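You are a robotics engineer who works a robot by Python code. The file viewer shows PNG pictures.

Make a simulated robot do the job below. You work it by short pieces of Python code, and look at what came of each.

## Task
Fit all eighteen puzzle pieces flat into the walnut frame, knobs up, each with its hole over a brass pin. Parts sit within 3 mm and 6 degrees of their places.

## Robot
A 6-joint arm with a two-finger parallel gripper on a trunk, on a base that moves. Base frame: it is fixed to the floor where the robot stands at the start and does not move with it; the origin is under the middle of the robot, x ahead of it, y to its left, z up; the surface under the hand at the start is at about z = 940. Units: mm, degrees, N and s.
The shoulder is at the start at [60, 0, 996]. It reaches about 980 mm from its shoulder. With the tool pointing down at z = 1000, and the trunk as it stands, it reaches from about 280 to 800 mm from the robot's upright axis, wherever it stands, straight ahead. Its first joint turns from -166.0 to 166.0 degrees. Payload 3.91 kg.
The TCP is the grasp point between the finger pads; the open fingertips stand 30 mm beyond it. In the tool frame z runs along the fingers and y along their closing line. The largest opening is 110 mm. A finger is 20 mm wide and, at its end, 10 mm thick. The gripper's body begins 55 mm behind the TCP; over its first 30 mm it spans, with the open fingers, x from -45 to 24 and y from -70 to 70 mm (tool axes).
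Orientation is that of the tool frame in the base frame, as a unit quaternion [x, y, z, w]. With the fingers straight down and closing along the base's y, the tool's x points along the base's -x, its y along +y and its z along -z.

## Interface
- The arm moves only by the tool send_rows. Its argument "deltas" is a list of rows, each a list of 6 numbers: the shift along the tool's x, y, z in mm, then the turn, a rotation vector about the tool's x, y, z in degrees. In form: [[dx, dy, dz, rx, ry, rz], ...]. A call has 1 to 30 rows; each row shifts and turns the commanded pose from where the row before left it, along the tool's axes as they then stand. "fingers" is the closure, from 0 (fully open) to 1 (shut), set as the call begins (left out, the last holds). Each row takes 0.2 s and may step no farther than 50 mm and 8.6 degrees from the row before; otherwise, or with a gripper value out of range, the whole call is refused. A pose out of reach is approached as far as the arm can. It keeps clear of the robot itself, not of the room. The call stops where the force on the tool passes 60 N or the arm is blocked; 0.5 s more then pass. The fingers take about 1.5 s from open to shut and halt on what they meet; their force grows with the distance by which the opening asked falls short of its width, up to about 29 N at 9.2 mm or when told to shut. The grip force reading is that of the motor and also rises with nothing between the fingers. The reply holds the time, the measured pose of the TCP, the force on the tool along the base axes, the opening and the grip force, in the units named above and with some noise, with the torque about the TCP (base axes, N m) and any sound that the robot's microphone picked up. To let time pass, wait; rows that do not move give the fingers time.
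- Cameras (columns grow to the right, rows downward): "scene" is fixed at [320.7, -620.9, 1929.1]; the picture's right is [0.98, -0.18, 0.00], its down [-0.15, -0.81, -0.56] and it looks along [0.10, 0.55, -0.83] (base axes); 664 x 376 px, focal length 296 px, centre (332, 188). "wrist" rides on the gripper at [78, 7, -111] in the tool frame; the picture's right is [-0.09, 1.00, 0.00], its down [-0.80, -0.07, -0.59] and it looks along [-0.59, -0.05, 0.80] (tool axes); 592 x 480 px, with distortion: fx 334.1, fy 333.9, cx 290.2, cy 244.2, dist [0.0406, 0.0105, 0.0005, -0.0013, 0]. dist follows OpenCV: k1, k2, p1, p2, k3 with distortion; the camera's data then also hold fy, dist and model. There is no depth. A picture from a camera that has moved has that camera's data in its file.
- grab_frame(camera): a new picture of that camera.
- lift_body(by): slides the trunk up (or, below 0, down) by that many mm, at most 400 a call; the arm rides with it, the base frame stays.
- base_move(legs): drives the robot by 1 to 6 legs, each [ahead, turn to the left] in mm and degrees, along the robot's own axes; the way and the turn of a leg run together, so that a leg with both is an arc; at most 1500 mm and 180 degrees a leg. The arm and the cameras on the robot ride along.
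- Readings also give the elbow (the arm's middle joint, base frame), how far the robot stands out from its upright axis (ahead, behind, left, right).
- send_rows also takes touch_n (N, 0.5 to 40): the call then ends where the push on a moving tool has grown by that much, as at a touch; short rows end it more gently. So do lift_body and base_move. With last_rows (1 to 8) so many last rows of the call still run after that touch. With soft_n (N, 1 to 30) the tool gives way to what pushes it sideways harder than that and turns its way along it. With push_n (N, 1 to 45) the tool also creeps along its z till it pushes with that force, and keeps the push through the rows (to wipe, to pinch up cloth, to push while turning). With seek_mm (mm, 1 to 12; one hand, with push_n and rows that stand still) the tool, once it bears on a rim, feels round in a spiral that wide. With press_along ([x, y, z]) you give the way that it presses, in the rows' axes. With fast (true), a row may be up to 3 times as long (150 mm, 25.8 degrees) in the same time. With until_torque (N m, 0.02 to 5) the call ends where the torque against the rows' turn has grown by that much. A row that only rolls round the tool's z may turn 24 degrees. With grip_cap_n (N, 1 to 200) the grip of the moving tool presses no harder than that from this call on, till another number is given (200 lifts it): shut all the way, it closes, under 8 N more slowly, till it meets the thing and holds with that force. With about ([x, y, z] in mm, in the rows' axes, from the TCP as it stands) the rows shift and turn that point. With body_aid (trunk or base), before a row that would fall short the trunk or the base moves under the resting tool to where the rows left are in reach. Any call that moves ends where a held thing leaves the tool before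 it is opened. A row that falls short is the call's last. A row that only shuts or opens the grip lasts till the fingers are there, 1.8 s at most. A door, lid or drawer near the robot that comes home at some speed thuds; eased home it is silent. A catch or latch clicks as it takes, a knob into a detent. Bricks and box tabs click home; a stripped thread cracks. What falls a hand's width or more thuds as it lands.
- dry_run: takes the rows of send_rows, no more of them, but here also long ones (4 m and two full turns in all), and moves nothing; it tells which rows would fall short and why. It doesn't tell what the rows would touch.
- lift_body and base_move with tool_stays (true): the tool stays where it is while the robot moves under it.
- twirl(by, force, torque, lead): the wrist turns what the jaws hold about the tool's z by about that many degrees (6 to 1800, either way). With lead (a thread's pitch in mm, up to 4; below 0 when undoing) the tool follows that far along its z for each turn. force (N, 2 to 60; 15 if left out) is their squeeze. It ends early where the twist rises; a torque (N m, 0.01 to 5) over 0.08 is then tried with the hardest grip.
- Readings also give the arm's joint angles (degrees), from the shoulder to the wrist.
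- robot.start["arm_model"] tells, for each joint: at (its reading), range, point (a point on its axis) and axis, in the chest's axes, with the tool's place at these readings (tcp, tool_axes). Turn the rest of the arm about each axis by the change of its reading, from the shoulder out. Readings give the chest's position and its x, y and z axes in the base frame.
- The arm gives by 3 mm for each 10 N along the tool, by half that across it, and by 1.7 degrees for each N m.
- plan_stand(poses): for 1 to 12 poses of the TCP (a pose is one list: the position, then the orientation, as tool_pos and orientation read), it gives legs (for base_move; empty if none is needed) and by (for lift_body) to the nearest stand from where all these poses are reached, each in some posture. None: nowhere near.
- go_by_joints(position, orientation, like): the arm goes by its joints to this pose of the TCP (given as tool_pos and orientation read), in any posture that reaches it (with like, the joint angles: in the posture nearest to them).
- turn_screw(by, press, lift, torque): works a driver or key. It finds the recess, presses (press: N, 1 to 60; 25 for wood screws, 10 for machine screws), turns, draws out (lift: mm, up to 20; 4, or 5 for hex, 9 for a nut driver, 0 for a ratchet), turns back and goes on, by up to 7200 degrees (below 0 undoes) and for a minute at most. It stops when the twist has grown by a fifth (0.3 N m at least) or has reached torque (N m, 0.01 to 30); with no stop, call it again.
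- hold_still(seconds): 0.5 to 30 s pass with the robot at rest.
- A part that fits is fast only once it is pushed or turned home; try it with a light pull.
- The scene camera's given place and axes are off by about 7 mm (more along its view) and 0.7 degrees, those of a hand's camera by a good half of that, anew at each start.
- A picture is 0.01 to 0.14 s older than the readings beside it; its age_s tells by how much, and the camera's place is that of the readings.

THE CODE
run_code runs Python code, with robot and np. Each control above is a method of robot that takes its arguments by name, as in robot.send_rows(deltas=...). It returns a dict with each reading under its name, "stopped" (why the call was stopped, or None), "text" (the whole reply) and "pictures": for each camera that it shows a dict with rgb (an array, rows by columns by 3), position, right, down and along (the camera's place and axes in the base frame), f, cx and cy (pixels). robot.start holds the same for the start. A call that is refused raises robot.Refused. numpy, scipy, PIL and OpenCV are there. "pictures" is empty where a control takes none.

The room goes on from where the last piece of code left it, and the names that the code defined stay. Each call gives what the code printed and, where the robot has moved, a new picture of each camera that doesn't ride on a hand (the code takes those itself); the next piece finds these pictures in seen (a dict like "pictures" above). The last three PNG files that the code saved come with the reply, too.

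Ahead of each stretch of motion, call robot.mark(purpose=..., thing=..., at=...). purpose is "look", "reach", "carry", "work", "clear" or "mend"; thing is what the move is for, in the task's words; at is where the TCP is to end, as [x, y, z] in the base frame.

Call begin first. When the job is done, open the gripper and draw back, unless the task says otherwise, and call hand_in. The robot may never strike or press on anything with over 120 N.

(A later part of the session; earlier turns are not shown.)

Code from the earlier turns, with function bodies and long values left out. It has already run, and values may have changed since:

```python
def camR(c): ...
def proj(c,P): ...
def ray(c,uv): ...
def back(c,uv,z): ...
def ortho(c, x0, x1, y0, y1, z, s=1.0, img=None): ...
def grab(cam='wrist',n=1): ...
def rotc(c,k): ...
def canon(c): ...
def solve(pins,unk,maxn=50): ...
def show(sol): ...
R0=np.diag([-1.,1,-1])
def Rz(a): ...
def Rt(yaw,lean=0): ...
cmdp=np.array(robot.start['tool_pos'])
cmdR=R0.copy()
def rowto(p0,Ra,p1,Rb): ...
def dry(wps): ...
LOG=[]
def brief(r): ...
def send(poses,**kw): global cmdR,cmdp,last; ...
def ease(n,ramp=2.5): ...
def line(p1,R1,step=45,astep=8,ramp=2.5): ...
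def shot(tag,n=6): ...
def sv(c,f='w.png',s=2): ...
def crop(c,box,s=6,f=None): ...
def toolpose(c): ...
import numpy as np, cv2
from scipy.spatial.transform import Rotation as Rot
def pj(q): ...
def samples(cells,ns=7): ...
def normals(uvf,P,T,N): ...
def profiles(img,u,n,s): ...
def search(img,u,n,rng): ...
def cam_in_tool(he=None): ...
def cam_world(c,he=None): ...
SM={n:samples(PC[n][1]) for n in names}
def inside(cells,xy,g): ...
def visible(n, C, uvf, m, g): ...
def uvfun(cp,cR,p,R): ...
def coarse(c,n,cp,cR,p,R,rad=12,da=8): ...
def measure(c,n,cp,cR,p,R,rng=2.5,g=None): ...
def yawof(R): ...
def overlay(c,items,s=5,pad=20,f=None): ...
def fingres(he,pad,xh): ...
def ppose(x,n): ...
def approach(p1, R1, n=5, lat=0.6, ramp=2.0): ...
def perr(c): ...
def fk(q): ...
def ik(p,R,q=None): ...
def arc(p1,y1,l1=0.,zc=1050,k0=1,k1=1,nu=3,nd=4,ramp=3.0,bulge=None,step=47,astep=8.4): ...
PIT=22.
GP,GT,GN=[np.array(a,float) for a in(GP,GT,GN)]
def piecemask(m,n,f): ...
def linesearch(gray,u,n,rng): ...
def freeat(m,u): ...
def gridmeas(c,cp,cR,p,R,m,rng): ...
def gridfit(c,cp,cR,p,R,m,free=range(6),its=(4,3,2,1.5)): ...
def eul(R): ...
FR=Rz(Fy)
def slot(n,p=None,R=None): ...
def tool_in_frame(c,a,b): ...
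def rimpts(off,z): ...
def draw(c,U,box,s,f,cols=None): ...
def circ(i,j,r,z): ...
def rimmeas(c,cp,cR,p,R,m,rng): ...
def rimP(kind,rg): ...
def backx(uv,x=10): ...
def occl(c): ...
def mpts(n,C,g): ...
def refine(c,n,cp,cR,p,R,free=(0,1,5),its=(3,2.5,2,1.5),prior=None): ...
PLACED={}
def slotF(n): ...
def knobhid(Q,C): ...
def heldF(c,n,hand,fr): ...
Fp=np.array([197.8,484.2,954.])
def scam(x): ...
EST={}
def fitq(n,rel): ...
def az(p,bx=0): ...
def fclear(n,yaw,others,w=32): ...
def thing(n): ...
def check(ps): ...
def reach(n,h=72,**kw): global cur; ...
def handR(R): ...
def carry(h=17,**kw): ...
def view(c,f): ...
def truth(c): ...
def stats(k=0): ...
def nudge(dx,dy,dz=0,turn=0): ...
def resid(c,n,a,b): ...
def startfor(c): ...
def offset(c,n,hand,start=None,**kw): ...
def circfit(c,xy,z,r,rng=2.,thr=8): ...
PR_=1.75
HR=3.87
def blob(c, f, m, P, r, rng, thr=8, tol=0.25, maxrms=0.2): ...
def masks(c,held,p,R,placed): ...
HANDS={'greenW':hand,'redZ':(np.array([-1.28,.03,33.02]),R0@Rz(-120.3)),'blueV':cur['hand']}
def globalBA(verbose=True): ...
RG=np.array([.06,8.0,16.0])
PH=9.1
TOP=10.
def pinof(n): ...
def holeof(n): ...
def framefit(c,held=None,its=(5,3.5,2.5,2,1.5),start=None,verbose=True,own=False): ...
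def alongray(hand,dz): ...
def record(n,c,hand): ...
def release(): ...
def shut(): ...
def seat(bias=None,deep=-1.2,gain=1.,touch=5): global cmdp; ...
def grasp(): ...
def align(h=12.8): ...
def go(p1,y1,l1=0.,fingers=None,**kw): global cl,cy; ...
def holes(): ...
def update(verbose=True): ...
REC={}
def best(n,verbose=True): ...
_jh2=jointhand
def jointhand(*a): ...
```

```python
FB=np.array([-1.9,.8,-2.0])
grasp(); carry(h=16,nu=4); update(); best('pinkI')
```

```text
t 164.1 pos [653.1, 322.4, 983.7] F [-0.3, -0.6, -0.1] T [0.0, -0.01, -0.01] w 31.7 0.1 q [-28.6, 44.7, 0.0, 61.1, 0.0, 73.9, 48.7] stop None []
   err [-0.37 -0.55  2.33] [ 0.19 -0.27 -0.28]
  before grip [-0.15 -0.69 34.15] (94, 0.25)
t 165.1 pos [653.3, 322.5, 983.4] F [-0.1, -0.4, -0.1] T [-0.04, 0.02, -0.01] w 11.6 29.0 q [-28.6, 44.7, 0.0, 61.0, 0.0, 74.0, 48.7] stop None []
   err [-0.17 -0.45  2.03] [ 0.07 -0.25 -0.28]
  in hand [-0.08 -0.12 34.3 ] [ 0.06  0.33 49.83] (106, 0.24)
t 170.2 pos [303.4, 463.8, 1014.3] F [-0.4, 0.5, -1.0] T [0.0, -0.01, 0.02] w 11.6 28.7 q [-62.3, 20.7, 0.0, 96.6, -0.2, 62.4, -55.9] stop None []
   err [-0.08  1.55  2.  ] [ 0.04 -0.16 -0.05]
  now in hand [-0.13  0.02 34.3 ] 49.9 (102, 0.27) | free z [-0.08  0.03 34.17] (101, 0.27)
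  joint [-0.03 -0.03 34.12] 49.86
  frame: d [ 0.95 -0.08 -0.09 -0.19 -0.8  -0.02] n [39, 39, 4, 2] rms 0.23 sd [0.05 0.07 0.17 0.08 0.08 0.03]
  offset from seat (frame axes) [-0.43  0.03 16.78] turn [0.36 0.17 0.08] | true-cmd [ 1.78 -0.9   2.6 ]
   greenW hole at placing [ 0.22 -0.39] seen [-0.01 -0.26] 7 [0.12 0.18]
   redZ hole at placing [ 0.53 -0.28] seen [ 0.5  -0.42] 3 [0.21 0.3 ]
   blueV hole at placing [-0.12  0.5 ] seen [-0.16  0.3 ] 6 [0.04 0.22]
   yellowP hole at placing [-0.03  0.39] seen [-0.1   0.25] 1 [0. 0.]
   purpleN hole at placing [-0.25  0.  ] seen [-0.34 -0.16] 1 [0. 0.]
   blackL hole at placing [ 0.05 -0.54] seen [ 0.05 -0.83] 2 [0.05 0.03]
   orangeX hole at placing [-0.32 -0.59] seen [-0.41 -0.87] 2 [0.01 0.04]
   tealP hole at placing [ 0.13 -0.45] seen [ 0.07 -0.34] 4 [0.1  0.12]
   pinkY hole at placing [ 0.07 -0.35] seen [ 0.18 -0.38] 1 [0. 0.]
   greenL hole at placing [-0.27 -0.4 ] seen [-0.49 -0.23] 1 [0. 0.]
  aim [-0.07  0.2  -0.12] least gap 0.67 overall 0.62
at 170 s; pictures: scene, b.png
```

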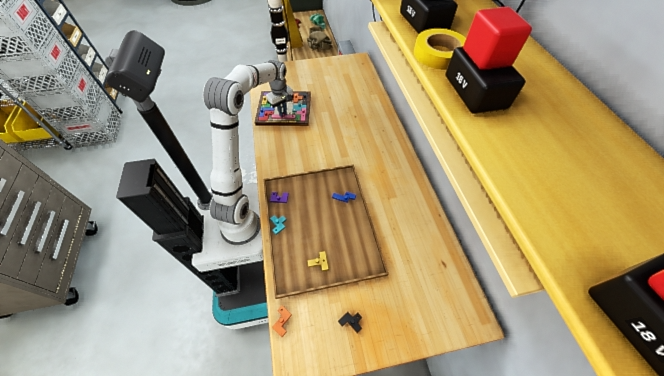

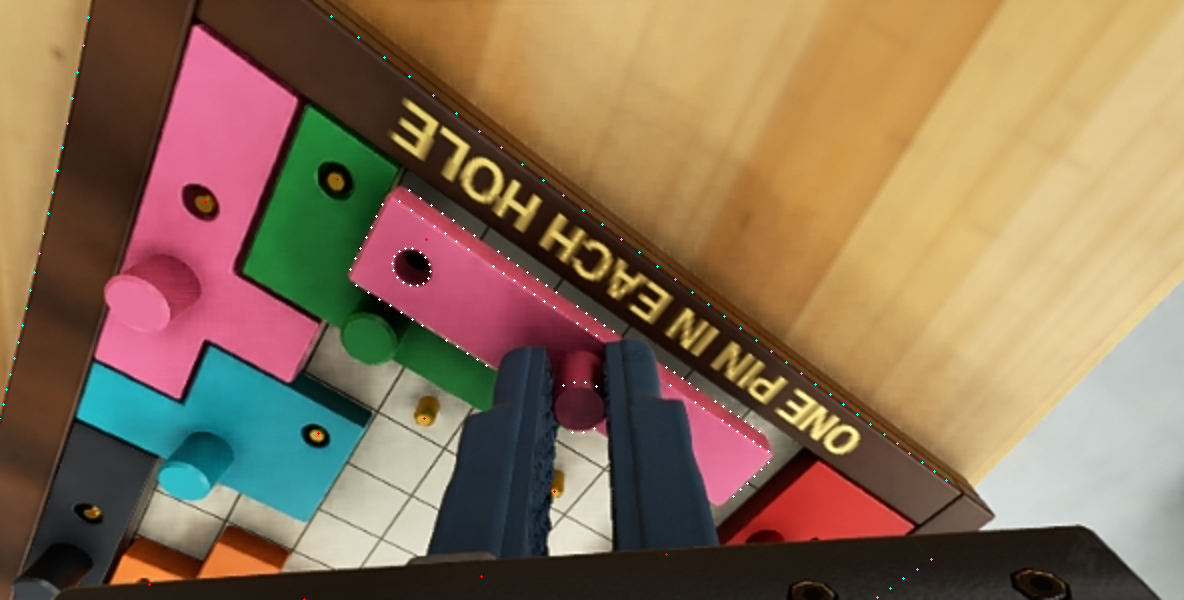

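```python
A=[];B=[]
for c in LOG:
    if 'fr' in c:
        tR=toolpose(c)[1]; A.append(np.c_[np.eye(2),tR[:2,:2]]); B.append(Rot.from_matrix(c['fr'][1]@FR.T).as_rotvec(degrees=True)[:2])
x=np.linalg.lstsq(np.vstack(A),np.concatenate(B),rcond=None)[0]; print(x,np.std(np.vstack(A)@x-np.concatenate(B)))
ET=Rot.from_rotvec([x[2],x[3],0],degrees=True).as_matrix()
def jointhand(n,cs,hand,z): return alongray(_jh2(n,cs,(hand[0],ET@hand[1]),z),-.2)
n='pinkI'; h=jointhand(n,[cur['cg'],cur['c']],cur['hand'],cur['h0'][0]); print(h[0],eul(R0@h[1]))
cur['hand']=h; cur['d'],cur['rv']=offset(cur['c'],n,h)
```

```text
[-0.00957346 -0.02321484  0.14544432  0.26896791] 0.12687256820130954
[ 0.03379563  0.03588657 33.85831194] [ 0.17  0.61 49.74]
  frame: d [ 0.95 -0.07 -0.11 -0.19 -0.82 -0.03] n [39, 39, 4, 2] rms 0.23 sd [0.05 0.07 0.17 0.08 0.08 0.03]
  offset from seat (frame axes) [-0.42 -0.07 17.06] turn [ 0.25 -0.1  -0.03] | true-cmd [ 1.8  -0.92  2.62]
at 170 s; pictures: none, as the robot has not moved
```

```python
def startfor(c):
    tp,tR=toolpose(c); E=tR@ET@tR.T; p=Fp+(tp-(c['cmdp']-FB+[0,0,.5])); o=np.r_[tp[:2],Fp[2]]; return o+E@(p-o),E@FR
r=seat(bias=(-.15,.32,-.15),gain=.9); print(cur['ok'])
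if cur['ok']: release(); update(False); reach('orangeZ',bulge=(140,0))
```

```text
t 171.6 pos [305.3, 462.3, 997.4] F [0.2, -0.1, 4.6] T [-0.06, 0.0, -0.02] w 11.6 29.5 q [-62.3, 21.7, 0.0, 98.0, -0.1, 60.1, -56.0] stop None []
   err [ 1.51 -0.24  3.36] [ 0.04 -0.16  0.04]
  frame: d [ 0.78  0.5  -1.93 -0.13 -0.29 -0.11] n [31, 8, 5, 3] rms 0.2 sd [0.03 0.08 0.17 0.06 0.07 0.03]
  offset from seat (frame axes) [-0.33 -0.27  0.61] turn [ 0.25 -0.28 -0.04] | true-cmd [ 1.43 -1.41  4.43]
True
t 172.8 pos [305.3, 462.3, 997.0] F [1.2, -0.3, -0.9] T [0.04, 0.02, -0.02] w 31.7 0.0 q [-62.3, 21.7, 0.0, 98.0, -0.2, 60.2, -56.0] stop None []
   err [ 1.51 -0.24  2.96] [ 0.04 -0.16  0.04]
  placed pinkI [-0.51 -0.02  0.  ] -0.04
t 178.8 pos [205.4, -410.8, 1022.0] F [0.5, -0.4, -1.2] T [-0.03, -0.01, 0.01] w 31.7 0.1 q [70.6, 9.1, 0.0, 111.8, 0.1, 59.5, -90.8] stop None []
   err [-0.57  2.18  0.  ] [0.34 0.06 0.15]
  seen [ 202.09 -418.    949.13] 38.55 (85, 0.23) fixed z [ 201.8  -418.04  950.  ] (84, 0.26) expected [ 206. -413.  950.] 39.3 pose err [-0.81 -0.09 -0.8 ] [ 0.23 -0.02  0.09]
at 179 s; pictures: scene, b.png, c.png, a.png
```

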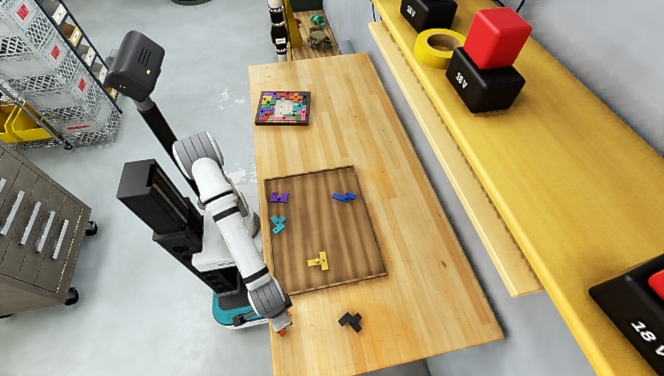

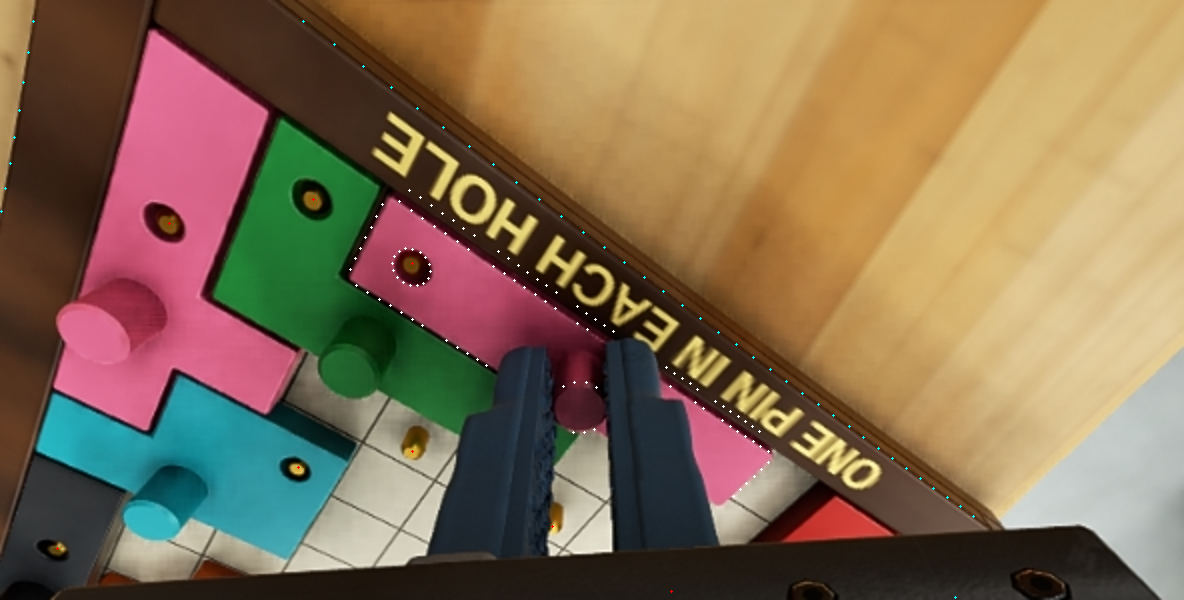

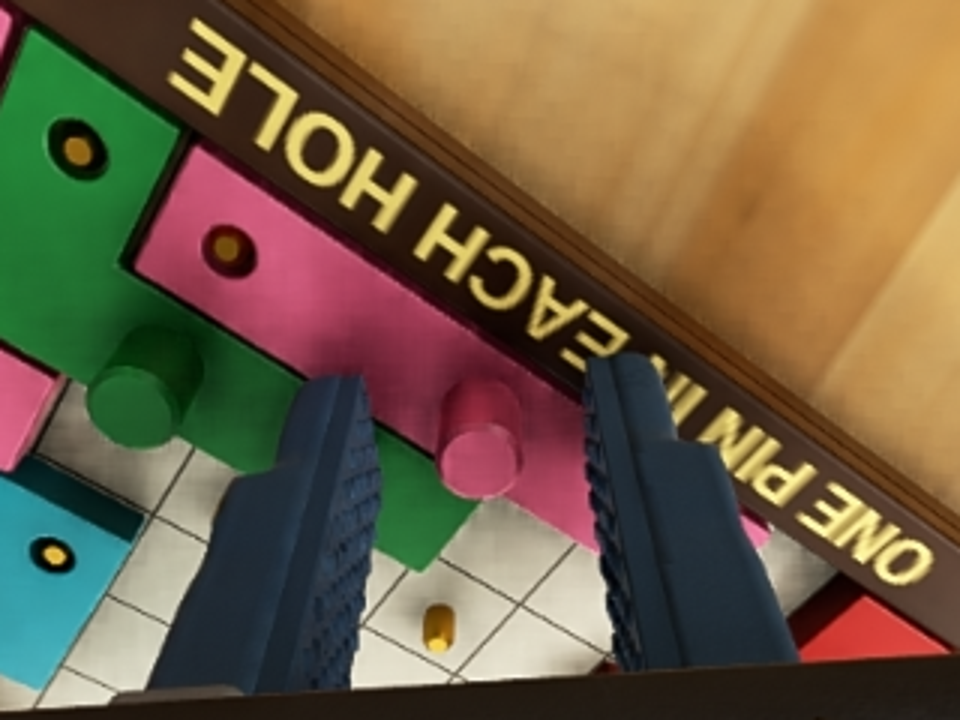

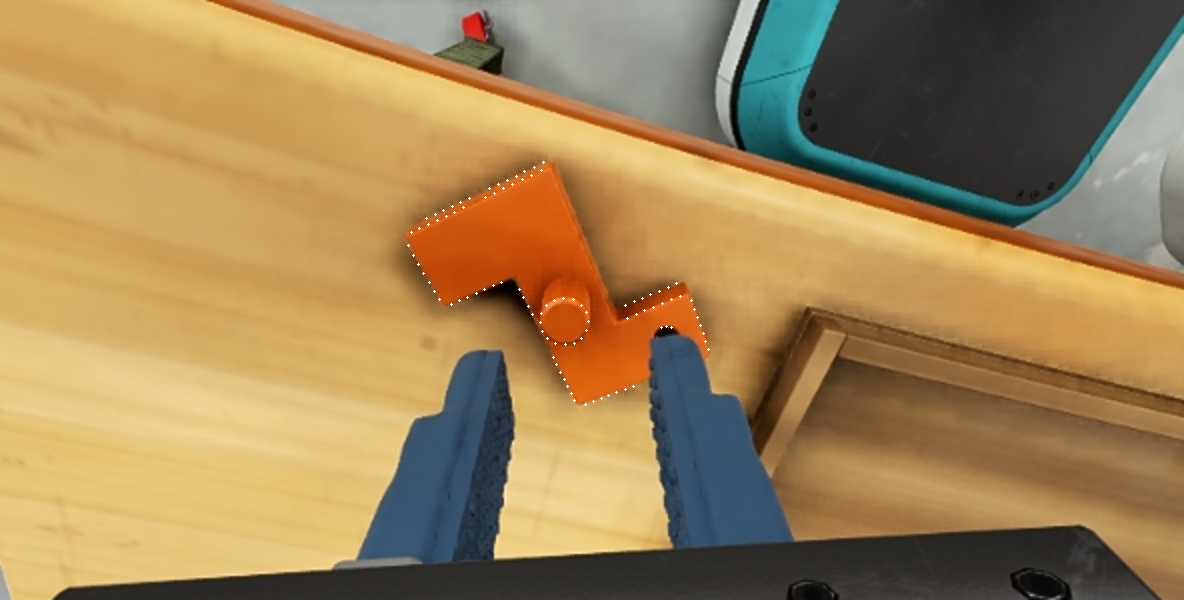

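```python
FB=np.array([-1.4,.9,-2.0])
grasp(); carry(h=16,bulge=(160,0)); update(); best('orangeZ')
```

```text
t 180.0 pos [203.1, -415.6, 984.0] F [0.5, -0.1, 0.2] T [0.0, -0.02, -0.02] w 31.7 0.0 q [71.0, 12.2, 0.0, 114.2, 0.1, 54.0, -91.2] stop None []
   err [0.2  2.31 0.27] [0.32 0.17 0.17]
  before grip [ 1.06  0.26 34.86] (56, 0.25)
t 181.0 pos [203.0, -415.5, 983.6] F [0.4, 0.3, 0.3] T [0.0, -0.04, -0.02] w 11.9 29.4 q [71.0, 12.2, 0.0, 114.3, 0.1, 53.9, -91.3] stop None []
   err [ 0.1   2.41 -0.13] [0.34 0.06 0.28]
  in hand [ 1.07 -0.03 34.14] [-0.32  0.13 18.59] (73, 0.31)
t 187.4 pos [265.6, 493.4, 1016.1] F [-0.4, 0.4, -1.2] T [0.03, -0.01, 0.02] w 11.8 28.9 q [-67.3, 22.1, 0.0, 94.4, 0.1, 63.3, 97.6] stop None []
   err [-0.85  0.87  3.96] [ 0.33 -0.09  0.19]
  now in hand [ 0.95  0.07 34.14] 18.76 (83, 0.44) | free z [ 1.15  0.16 33.73] (84, 0.42)
  joint [ 1.06 -0.02 33.87] 18.56
  frame: d [ 0.48  0.44 -0.39 -0.09  0.07 -0.02] n [125, 16, 2, 1] rms 0.17 sd [0.06 0.03 0.09 0.07 0.06 0.03]
  offset from seat (frame axes) [-0.66 -0.43 17.16] turn [-0.09  0.07  0.13] | true-cmd [ 0.42 -1.3   2.89]
   greenW hole at placing [ 0.22 -0.39] seen [-0.01 -0.26] 7 [0.12 0.18]
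   redZ hole at placing [ 0.53 -0.28] seen [ 0.41 -0.38] 4 [0.19 0.26]
   blueV hole at placing [-0.12  0.5 ] seen [-0.16  0.3 ] 6 [0.04 0.22]
   yellowP hole at placing [-0.03  0.39] seen [-0.1   0.25] 1 [0. 0.]
   purpleN hole at placing [-0.25  0.  ] seen [-0.34 -0.16] 1 [0. 0.]
   blackL hole at placing [ 0.05 -0.54] seen [ 0.05 -0.83] 2 [0.05 0.03]
   orangeX hole at placing [-0.32 -0.59] seen [-0.5  -0.86] 3 [0.22 0.04]
   tealP hole at placing [ 0.13 -0.45] seen [ 0.08 -0.35] 5 [0.12 0.11]
   pinkY hole at placing [ 0.07 -0.35] seen [ 0.19 -0.43] 2 [0.02 0.05]
   greenL hole at placing [-0.27 -0.4 ] seen [-0.32 -0.35] 2 [0.16 0.12]
   pinkI hole at placing [-0.51 -0.05] seen [-0.69 -0.08] 1 [0. 0.]
  aim [ 0.02  0.05 -0.1 ] least gap 0.6 overall 0.6
at 187 s; pictures: scene, b.png
```

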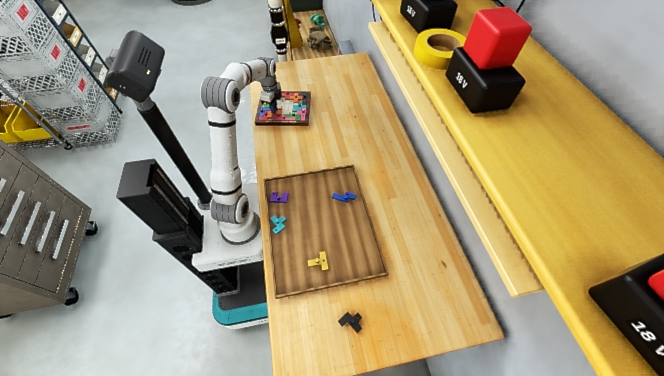

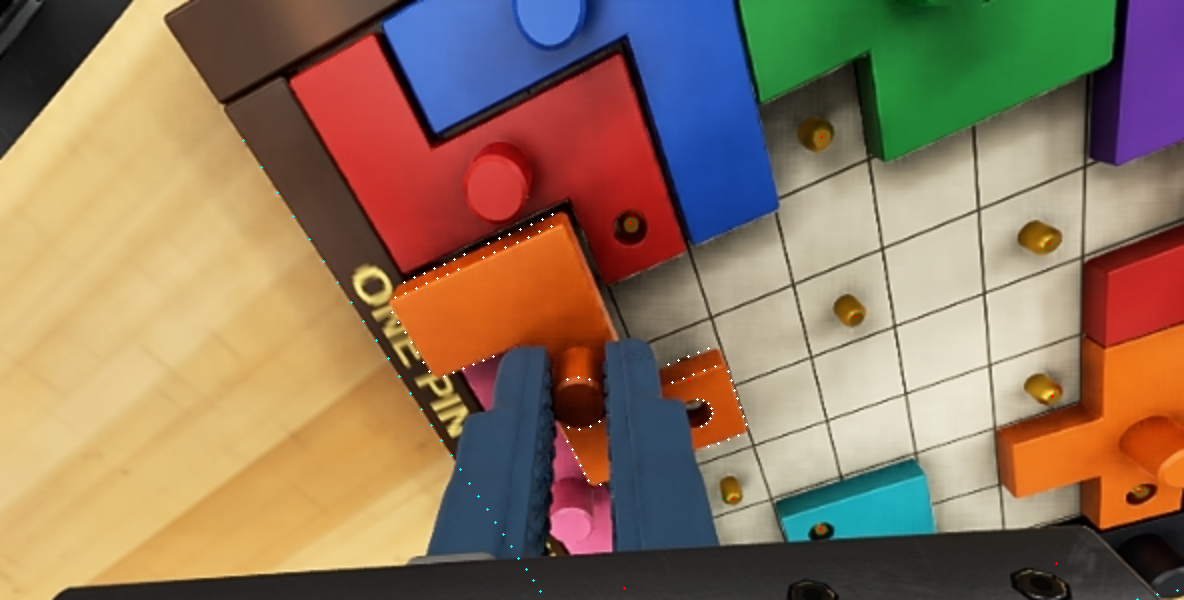

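```python
r=seat(bias=(-.25,.22,0),gain=1.); print(cur['ok'])
EST['blackF']=(EST['blackF'][0]+[0,-3,0],EST['blackF'][1])
if cur['ok']: release(); update(False); reach('blackF',bulge=(60,0))
```

```text
t 188.7 pos [267.0, 493.2, 998.5] F [-0.1, 0.4, 2.4] T [-0.07, 0.01, 0.0] w 11.8 28.6 q [-67.3, 23.2, 0.0, 95.7, 0.1, 60.9, 97.6] stop None []
   err [0.02 0.12 4.72] [ 0.44 -0.12  0.29]
  frame: d [ 0.79  0.3  -1.5  -0.09 -0.04 -0.03] n [116, 16, 1, 0] rms 0.16 sd [0.06 0.04 0.09 0.08 0.07 0.04]
  offset from seat (frame axes) [-0.39  0.39 -0.08] turn [-0.1   0.11  0.16] | true-cmd [ 0.34 -1.1   4.  ]
True
t 189.5 pos [266.3, 492.2, 996.0] F [-0.6, 0.3, 0.8] T [-0.01, -0.03, -0.02] w 31.7 0.1 q [-67.3, 23.2, 0.0, 96.0, 0.1, 60.6, 97.6] stop None []
   err [-0.68 -0.88  2.22] [ 0.33 -0.09  0.29]
  placed orangeZ [-0.43  0.41  0.  ] 0.16
t 195.3 pos [417.5, -463.4, 1022.6] F [0.6, 0.2, 0.2] T [-0.01, 0.04, 0.01] w 31.7 0.0 q [52.4, 29.2, 0.0, 82.0, 0.1, 69.1, -12.5] stop None []
   err [0.21 0.68 0.6 ] [0.29 0.14 0.12]
  seen [ 415.97 -461.57  948.37] 29.74 (114, 0.27) fixed z [ 415.67 -461.25  950.  ] (118, 0.39) expected [ 417.3 -464.1  950. ] 32.3 pose err [ 0.86  0.57 -0.17] [0.22 0.16 0.03]
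at 195 s; pictures: scene, b.png, c.png, a.png
```

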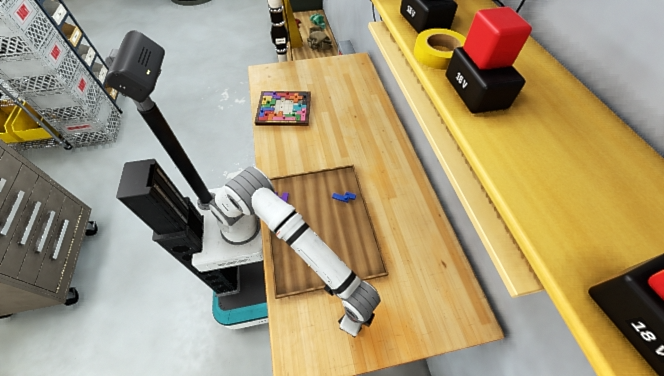

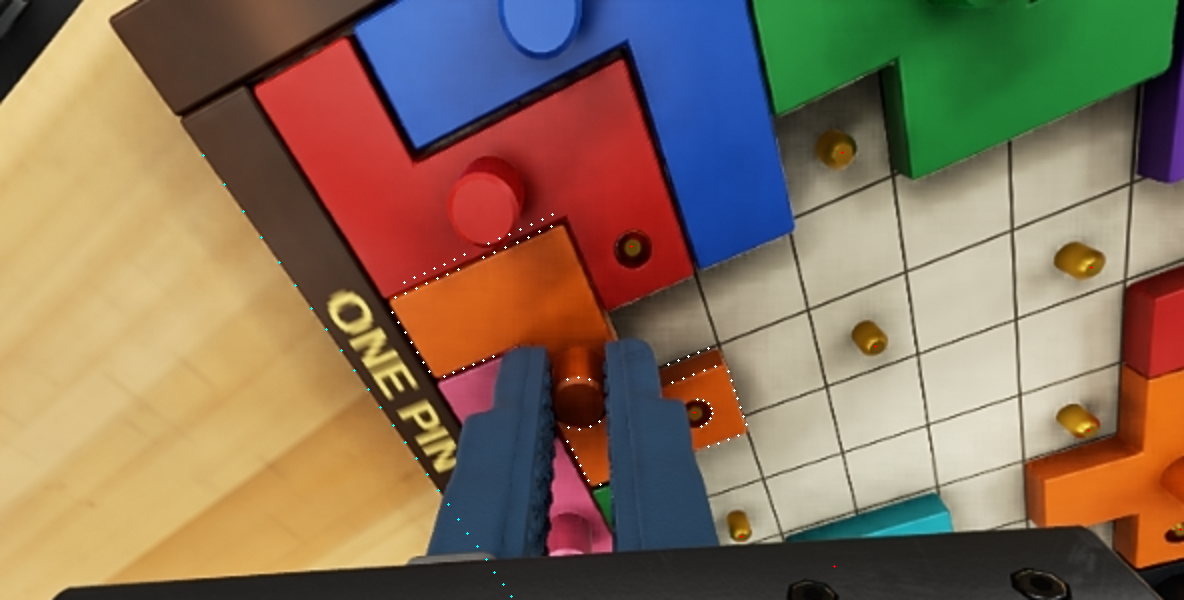

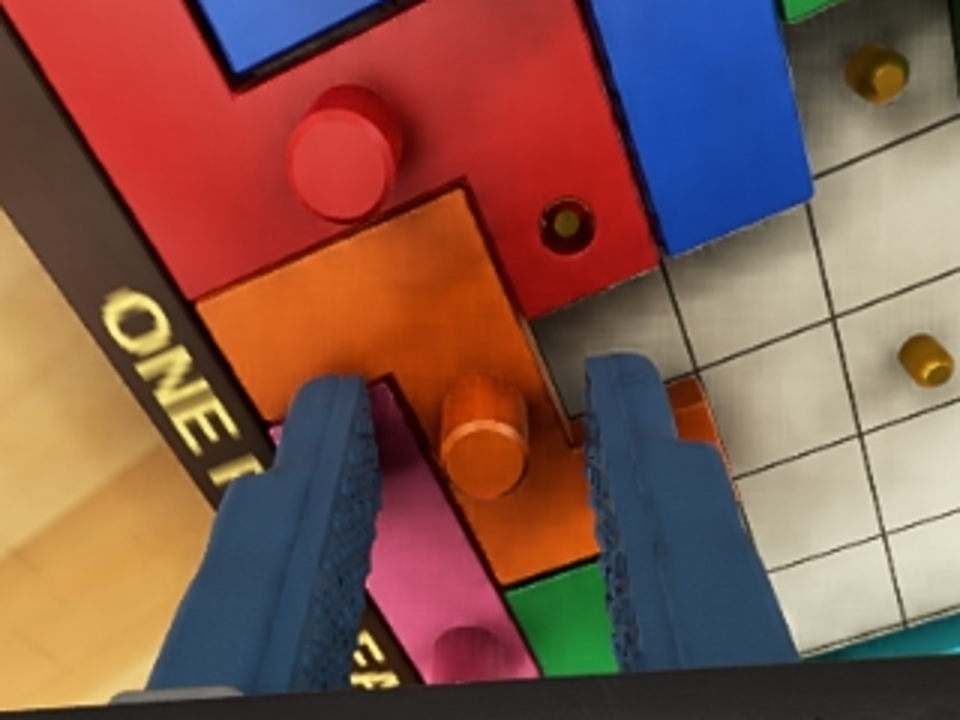

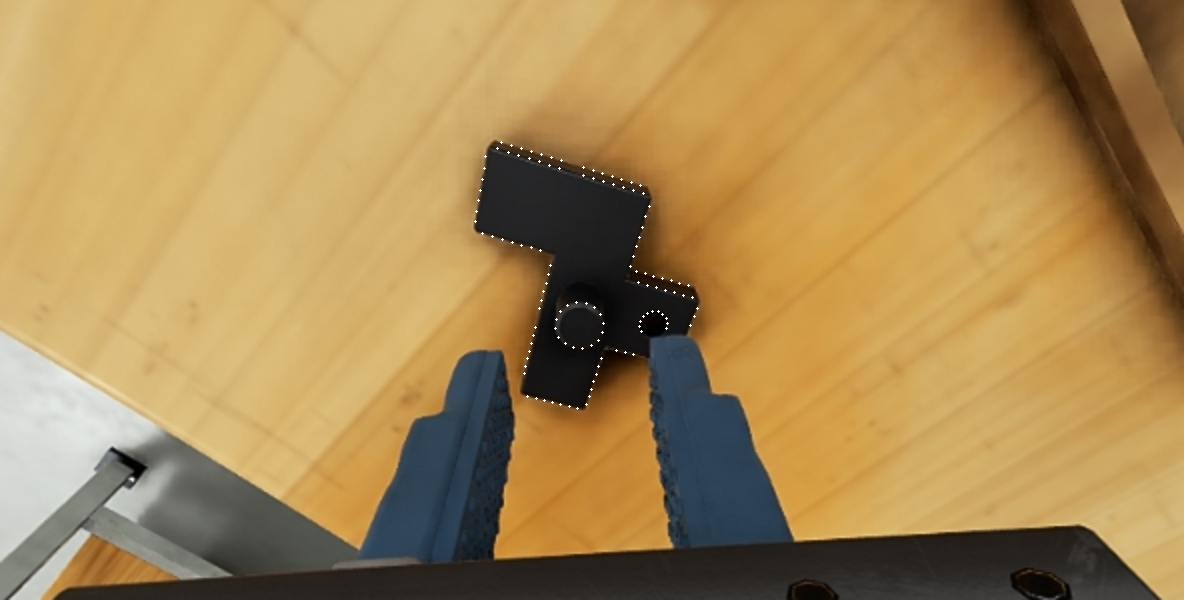

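```python
FB=np.array([-.9,1.0,-2.3])
grasp(); carry(h=16,bulge=(50,0)); update(); best('blackF')
```

```text
t 196.5 pos [415.4, -460.6, 981.9] F [-1.1, -0.4, -0.5] T [-0.01, -0.02, 0.01] w 31.7 0.2 q [52.3, 30.5, 0.0, 86.4, 0.1, 63.4, -12.5] stop None []
   err [ 0.3   1.54 -0.44] [0.19 0.18 0.12]
  before grip [-0.86 -1.05 33.09] (74, 0.29)
t 197.2 pos [415.4, -460.7, 982.2] F [0.5, 0.2, 1.9] T [-0.02, -0.01, 0.01] w 11.9 28.9 q [52.4, 30.4, 0.0, 86.5, 0.3, 63.1, -12.6] stop None []
   err [ 0.3   1.44 -0.14] [ 0.22 -0.08  0.01]
  in hand [-0.88 -0.15 33.26] [-0.21 -0.02 70.01] (78, 0.2)
t 203.2 pos [295.6, 533.7, 1011.9] F [0.2, 0.1, -1.4] T [0.02, -0.02, -0.05] w 11.9 29.3 q [-66.3, 28.8, 0.0, 84.4, -0.3, 66.5, 58.1] stop None []
   err [-0.1   1.98  0.94] [ 0.15 -0.45  0.26]
  now in hand [-0.89 -0.05 33.26] 70.02 (78, 0.27) | free z [-0.96 -0.04 33.49] (75, 0.26)
  joint [-0.84 -0.09 33.22] 70.01
  frame: d [ 0.44  0.06  2.27 -0.02  0.23 -0.09] n [42, 39, 5, 6] rms 0.29 sd [0.03 0.03 0.06 0.06 0.08 0.02]
  offset from seat (frame axes) [-0.5   0.02 14.29] turn [ 0.29 -0.76  0.22] | true-cmd [-0.02 -1.13  0.53]
   greenW hole at placing [ 0.22 -0.39] seen [-0.01 -0.26] 7 [0.12 0.18]
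   redZ hole at placing [ 0.53 -0.28] seen [ 0.27 -0.2 ] 5 [0.21 0.27]
   blueV hole at placing [-0.12  0.5 ] seen [-0.16  0.3 ] 6 [0.04 0.22]
   yellowP hole at placing [-0.03  0.39] seen [-0.1   0.25] 1 [0. 0.]
   purpleN hole at placing [-0.25  0.  ] seen [-0.62 -0.16] 2 [0.23 0.  ]
   redY hole at placing [ 0.55 -0.92] seen [ 0.19 -0.89] 1 [0. 0.]
   blackL hole at placing [ 0.05 -0.54] seen [ 0.05 -0.83] 2 [0.05 0.03]
   orangeX hole at placing [-0.32 -0.59] seen [-0.5  -0.86] 3 [0.22 0.04]
   tealP hole at placing [ 0.13 -0.45] seen [ 0.08 -0.35] 5 [0.12 0.11]
   pinkY hole at placing [ 0.07 -0.35] seen [ 0.19 -0.43] 2 [0.02 0.05]
   greenL hole at placing [-0.27 -0.4 ] seen [-0.34 -0.33] 3 [0.16 0.12]
   pinkI hole at placing [-0.51 -0.05] seen [-0.79 -0.01] 2 [0.21 0.15]
  aim [-0.05  0.06 -0.16] least gap 0.72 overall 0.63
at 203 s; pictures: scene, b.png
```

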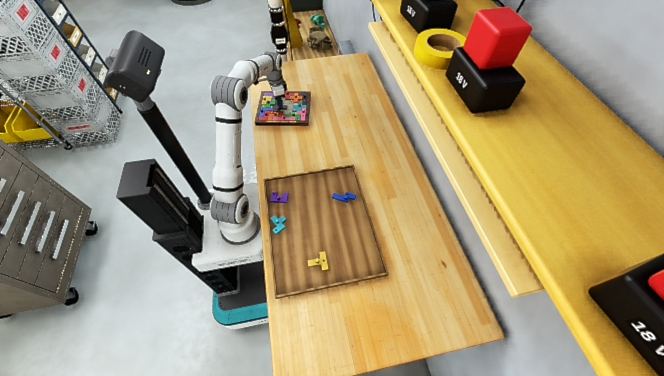

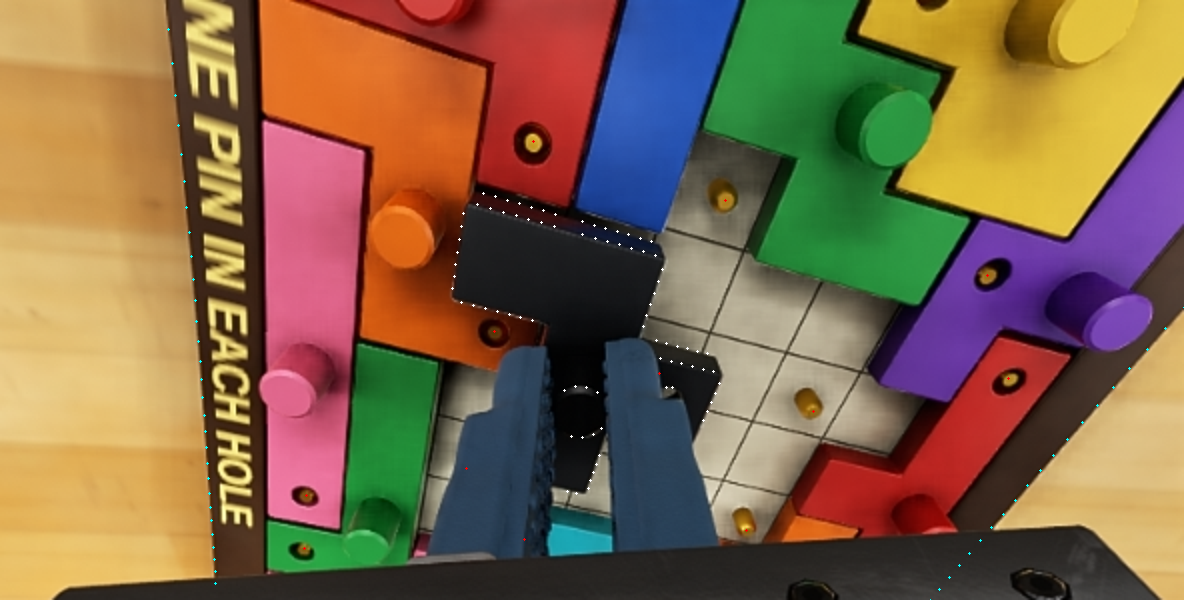

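```python
from scipy.sparse import lil_matrix
def globalBA():
    V=[]; seq=list(PLACED)
    for c in LOG:
        if 'fr' not in c: continue
        n,st=c['tag'].split('_'); n='greenW' if n in('W','F') else n
        if st=='rel': continue
        pl=seq[:seq.index(n)] if n in seq else seq; p,R=c['fr']; cm=cam_world(c); mo,m0,m=masks(c,(n,*(HANDS[n] if n in HANDS else cur['hand'])),p,R,pl); f=uvfun(*cm,p,R); C=R.T@(cm[0]-p)
        front=lambda P:((R@P+p-cm[0])@cm[1].T)[2]>60 and not knobhid(P[None],C)[0]
        pn=[(P,u) for k in pl for P in[np.r_[pinof(k),PH]] if front(P) for u in[blob(c,f,m0,P,PR_,1.5,10)] if u is not None]
        hl=[(seq.index(k),u) for k in pl for P in[np.r_[holeof(k),TOP]] if front(P) for u in[blob(c,f,m0,P,HR,2)] if u is not None]
        V.append((c,cm,p,R,gridmeas(c,*cm,p,R,m,1.5),rimmeas(c,*cm,p,R,m,2),pn,hl))
    k0=5+2*len(seq)
    def vres(x,k):
        c,cm,p,R,(gi,ge,gn),rm,pn,hl=V[k]; d=x[k0+6*k:k0+6*k+6]; f=uvfun(*cm,p+d[:3],R@Rot.from_rotvec(d[3:],degrees=True).as_matrix())
        return [((f(GP[gi]*PIT)-ge)*gn).sum(1)]+[((f(rimP(kk,x[:3])[i])-e)*nn).sum(1)*.7 for kk,i,e,nn in rm]+[(f(np.r_[P[:2],x[3]])-u)*2 for P,u in pn]+[(f(np.r_[x[5+2*j:7+2*j],x[4]])-u)*1.5 for j,u in hl]+[d*.05]
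    x0=np.r_[RG,PH,TOP,np.concatenate([holeof(k) for k in seq]),np.zeros(6*len(V))]; x=x0.copy()
    for it in range(6):
        H=np.zeros((len(x),len(x))); g=np.zeros(len(x)); H[:k0,:k0]+=np.eye(k0)*.04; g[:k0]+=(x-x0)[:k0]*.04
        for k in range(len(V)):
            ids=list(range(5))+[5+2*j+a for j,u in V[k][7] for a in(0,1)]+list(range(k0+6*k,k0+6*k+6)); r=np.concatenate(vres(x,k))
            J=np.stack([(np.concatenate(vres(x+np.eye(len(x))[i]*1e-4,k))-r)/1e-4 for i in ids],1); w=(1+(r/.3)**2)**-.5
            H[np.ix_(ids,ids)]+=J.T@(J*w[:,None]); g[ids]+=J.T@(r*w)
        x-=np.linalg.solve(H,g)
    print('rim,pin,top',x[:5].round(2),(np.sqrt(np.diag(np.linalg.inv(H)))[:5]*.25).round(2))
    print({k:(x[5+2*j:7+2*j]-pinof(k)).round(2).tolist() for j,k in enumerate(seq)})
    return x,V
x,V=globalBA()
```

```text
rim,pin,top [ 0.02  7.91 16.03  8.77  9.34] [0.01 0.04 0.02 0.03 0.04]
{'greenW': [0.01, -0.23], 'redZ': [0.24, -0.05], 'blueV': [-0.13, 0.24], 'yellowP': [-0.08, 0.3], 'purpleN': [-0.71, 0.2], 'redY': [0.31, -0.53], 'blackL': [-0.09, -0.87], 'orangeX': [-0.42, -0.63], 'tealP': [0.15, -0.04], 'pinkY': [0.34, -0.18], 'greenL': [-0.08, -0.29], 'pinkI': [-0.7, 0.12], 'orangeZ': [-0.05, -0.06]}
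at 203 s; pictures: none, as the robot has not moved
```

```python
PH=8.77; TOP=9.35; RG=x[:3].copy()
_mp=mpts
def mpts(n,C,g):
    P,w=_mp(n,C,g); P[SM[n][3]==2,2]-=.45; return P,w
def adopt(x,V):
    for j,k in enumerate(PLACED):
        cnt=sum(1 for v in V for jj,u in v[7] if jj==j); old=holeof(k)-pinof(k); REC.setdefault(k,old)
        new=((x[5+2*j:7+2*j]-pinof(k))*cnt+REC[k]*.7)/(cnt+.7); PLACED[k]=(PLACED[k][0]+np.r_[new-old,0],PLACED[k][1])
adopt(x,V)
n='blackF'; cur['d'],cur['rv']=offset(cur['c'],n,cur['hand']); best(n)
```

```text
frame: d [ 0.47  0.06  2.45 -0.01  0.2  -0.09] n [42, 39, 5, 6] rms 0.17 sd [0.03 0.03 0.05 0.05 0.06 0.02]
  offset from seat (frame axes) [-0.51  0.03 14.11] turn [ 0.27 -0.73  0.21] | true-cmd [-0.01 -1.12  0.35]
  aim [-0.   -0.03 -0.03] least gap 0.88 overall 0.74
at 203 s; pictures: none, as the robot has not moved
```

```python
r=seat(bias=(-.05,.05,0),gain=.85); print(cur['ok'])
if cur['ok']: release(); reach('yellowT',bulge=(70,0))
```

```text
t 204.8 pos [296.4, 533.6, 996.8] F [-0.8, -0.2, -0.6] T [-0.06, 0.02, -0.01] w 11.9 28.9 q [-66.3, 29.6, 0.0, 85.5, -0.3, 64.7, 58.1] stop None []
   err [0.31 1.95 1.15] [ 0.13 -0.22  0.29]
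  frame: d [ 1.25  0.08 -1.08  1.37 -0.37  0.18] n [42, 27, 4, 1] rms 0.46 sd [0.05 0.05 0.08 0.07 0.12 0.03]
  offset from seat (frame axes) [-0.71  0.34  2.31] turn [-1.18 -0.12 -0.05] | true-cmd [-0.01  0.05  3.88]
False
at 205 s; pictures: scene, b.png
```

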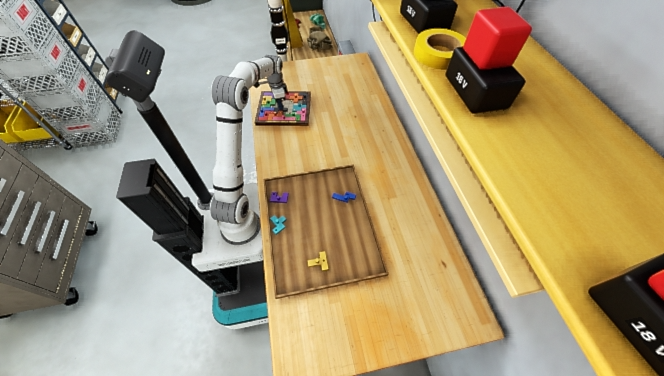

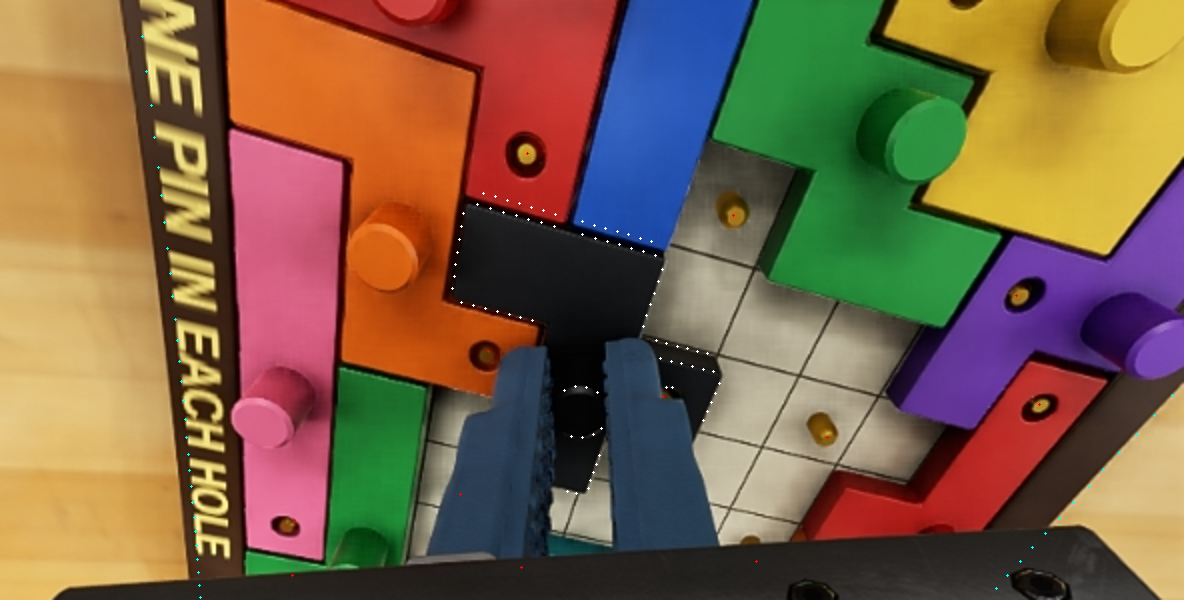

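```python
def startat(c,e):
    tp,tR=toolpose(c); E=tR@ET@tR.T; p=Fp+(tp-(c['cmdp']+e)); o=np.r_[tp[:2],Fp[2]]; return o+E@(p-o),E@FR
def score(c,held,fr):
    p,R=fr; cm=cam_world(c); mo,m0,m=masks(c,held,p,R,list(PLACED)); f=uvfun(*cm,p,R); i,e,nn=gridmeas(c,*cm,p,R,m,1.5); s=np.exp(-(((f(GP[i]*PIT)-e)*nn).sum(1)/.4)**2).sum()
    for k,i,e,nn in rimmeas(c,*cm,p,R,m,1.5): s+=np.exp(-(((f(rimP(k,RG)[i])-e)*nn).sum(1)/.4)**2).sum()
    for k in PLACED:
        P=np.r_[pinof(k),PH]
        if ((R@P+p-cm[0])@cm[1].T)[2]>60:
            u=blob(c,f,m0,P,PR_,1.75,10)
            if u is not None: s+=8*np.exp(-((u-f(P))**2).sum()/.3)
    return s
def offset(c,n,hand,e=None,**kw):
    e=-FB+[0,0,.5] if e is None else e
    frs=[framefit(c,(n,*hand),start=startat(c,e+[0,0,dz]),verbose=False,**kw) for dz in(0,-2,2)]; sc=[score(c,(n,*hand),f) for f in frs]
    fr=framefit(c,(n,*hand),start=frs[int(np.argmax(sc))],its=(1.5,1.5),**kw); c['fr']=fr; p,R=heldF(c,n,hand,fr); sp,sR=slotF(n); d=p-sp; rv=Rot.from_matrix(R@sR.T).as_rotvec(degrees=True)
    print('  offset from seat (frame axes)',d.round(2),'turn',rv.round(2),'| true-cmd',(truth(c)[0]-c['cmdp']).round(2),'scores',np.round(sc)); return d,rv
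cur['d'],cur['rv']=offset(cur['c'],n,cur['hand'],own=True); view(cur['c'],'b.png')
```

```text
frame: d [-0.    0.    0.   -0.01  0.01 -0.  ] n [43, 33, 4, 5] rms 0.18 sd [0.03 0.03 0.04 0.04 0.07 0.02]
  offset from seat (frame axes) [-0.11  0.52 -0.34] turn [ 0.28 -0.62  0.22] | true-cmd [ 0.15 -0.67  1.21] scores [52. 85. 52.]
at 205 s; pictures: b.png
```

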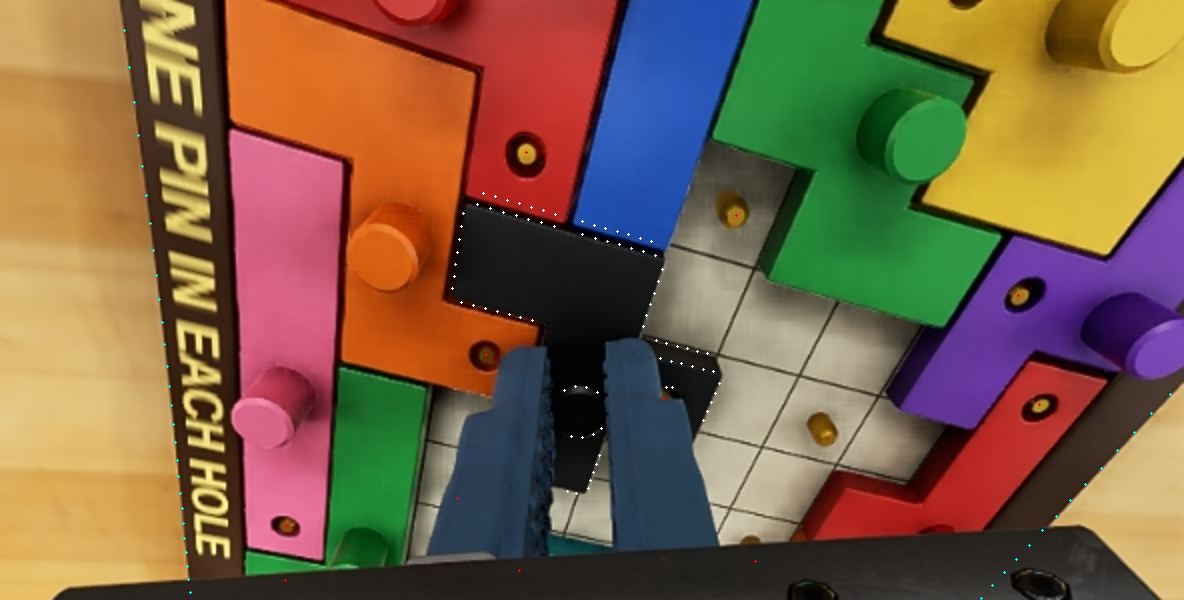

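```python
def record(n,c,hand):
    p,R=heldF(c,n,hand,c['fr']); h=alongray(hand,(9.8-p[2])*.7); p,R=heldF(c,n,h,c['fr']); p[2]=10; PLACED[n]=(p,Rz(yawof(R))); HANDS[n]=h
    print('  placed',n,(p-slotF(n)[0]).round(2),round((yawof(R)-yawof(slotF(n)[1])+180)%360-180,2))
def seat(bias=None,deep=-1.3,gain=1.,touch=5):
    global cmdp
    n=cur['n']; x=best(n) if bias is None else np.array(bias); d=cur['d']; dl=np.r_[(x[:2]-d[:2])*gain,deep-d[2]]; e0=truth(cur['c'])[0]-cmdp
    r=send(approach(cmdp+FR@dl,Rz((x[2]-cur['rv'][2])*gain*.8)@cmdR,6 if d[2]>14 else 5,lat=max(.1,(d[2]-12)/(d[2]-deep))),touch_n=touch)
    c=shot(n+'_set')
    if r['stopped']: c['cmdp'][2]=cur['c']['cmdp'][2]+.5*(c['tp'][2]-cur['c']['tp'][2]+toolpose(c)[0][2]-toolpose(cur['c'])[0][2])
    cur['d'],cur['rv']=offset(c,n,cur['hand'],e=e0+[0,0,.7],own=not r['stopped']); cur['c']=c; view(c,'b.png')
    if r['stopped']: cmdp=truth(c)[0]-e0; c['cmdp']=cmdp.copy(); print(r['text'])
    cur['ok']=cur['d'][2]<.9 and np.abs(cur['d'][:2]).max()<1.2 and np.abs(r['force'][:2]).max()<3
    return r
release(); reach('yellowT',bulge=(70,0))
```

```text
t 205.3 pos [296.4, 533.7, 996.7] F [-0.1, 0.7, 0.5] T [0.01, 0.03, 0.02] w 31.8 0.1 q [-66.3, 29.6, 0.0, 85.4, -0.3, 64.7, 58.6] stop None []
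   err [0.31 2.05 1.05] [ 0.26 -0.44 -0.18]
  placed blackF [-0.16  0.51  0.  ] 0.22
t 210.2 pos [344.6, -250.8, 1028.8] F [1.4, 0.4, 0.2] T [-0.04, 0.0, -0.01] w 31.8 0.0 q [41.6, 0.9, 0.0, 120.7, 0.1, 58.4, -121.6] stop None []
   err [0.74 1.86 1.8 ] [0.09 0.07 0.02]
  seen [ 341.95 -254.32  956.37] -0.58 (106, 0.18) fixed z [ 342.2  -253.84  955.  ] (105, 0.3) expected [ 343.9 -252.7  955. ] -0.7 pose err [0.05 1.33 1.8 ] [ 0.13 -0.08 -0.03]
at 210 s; pictures: scene, c.png, a.png
```

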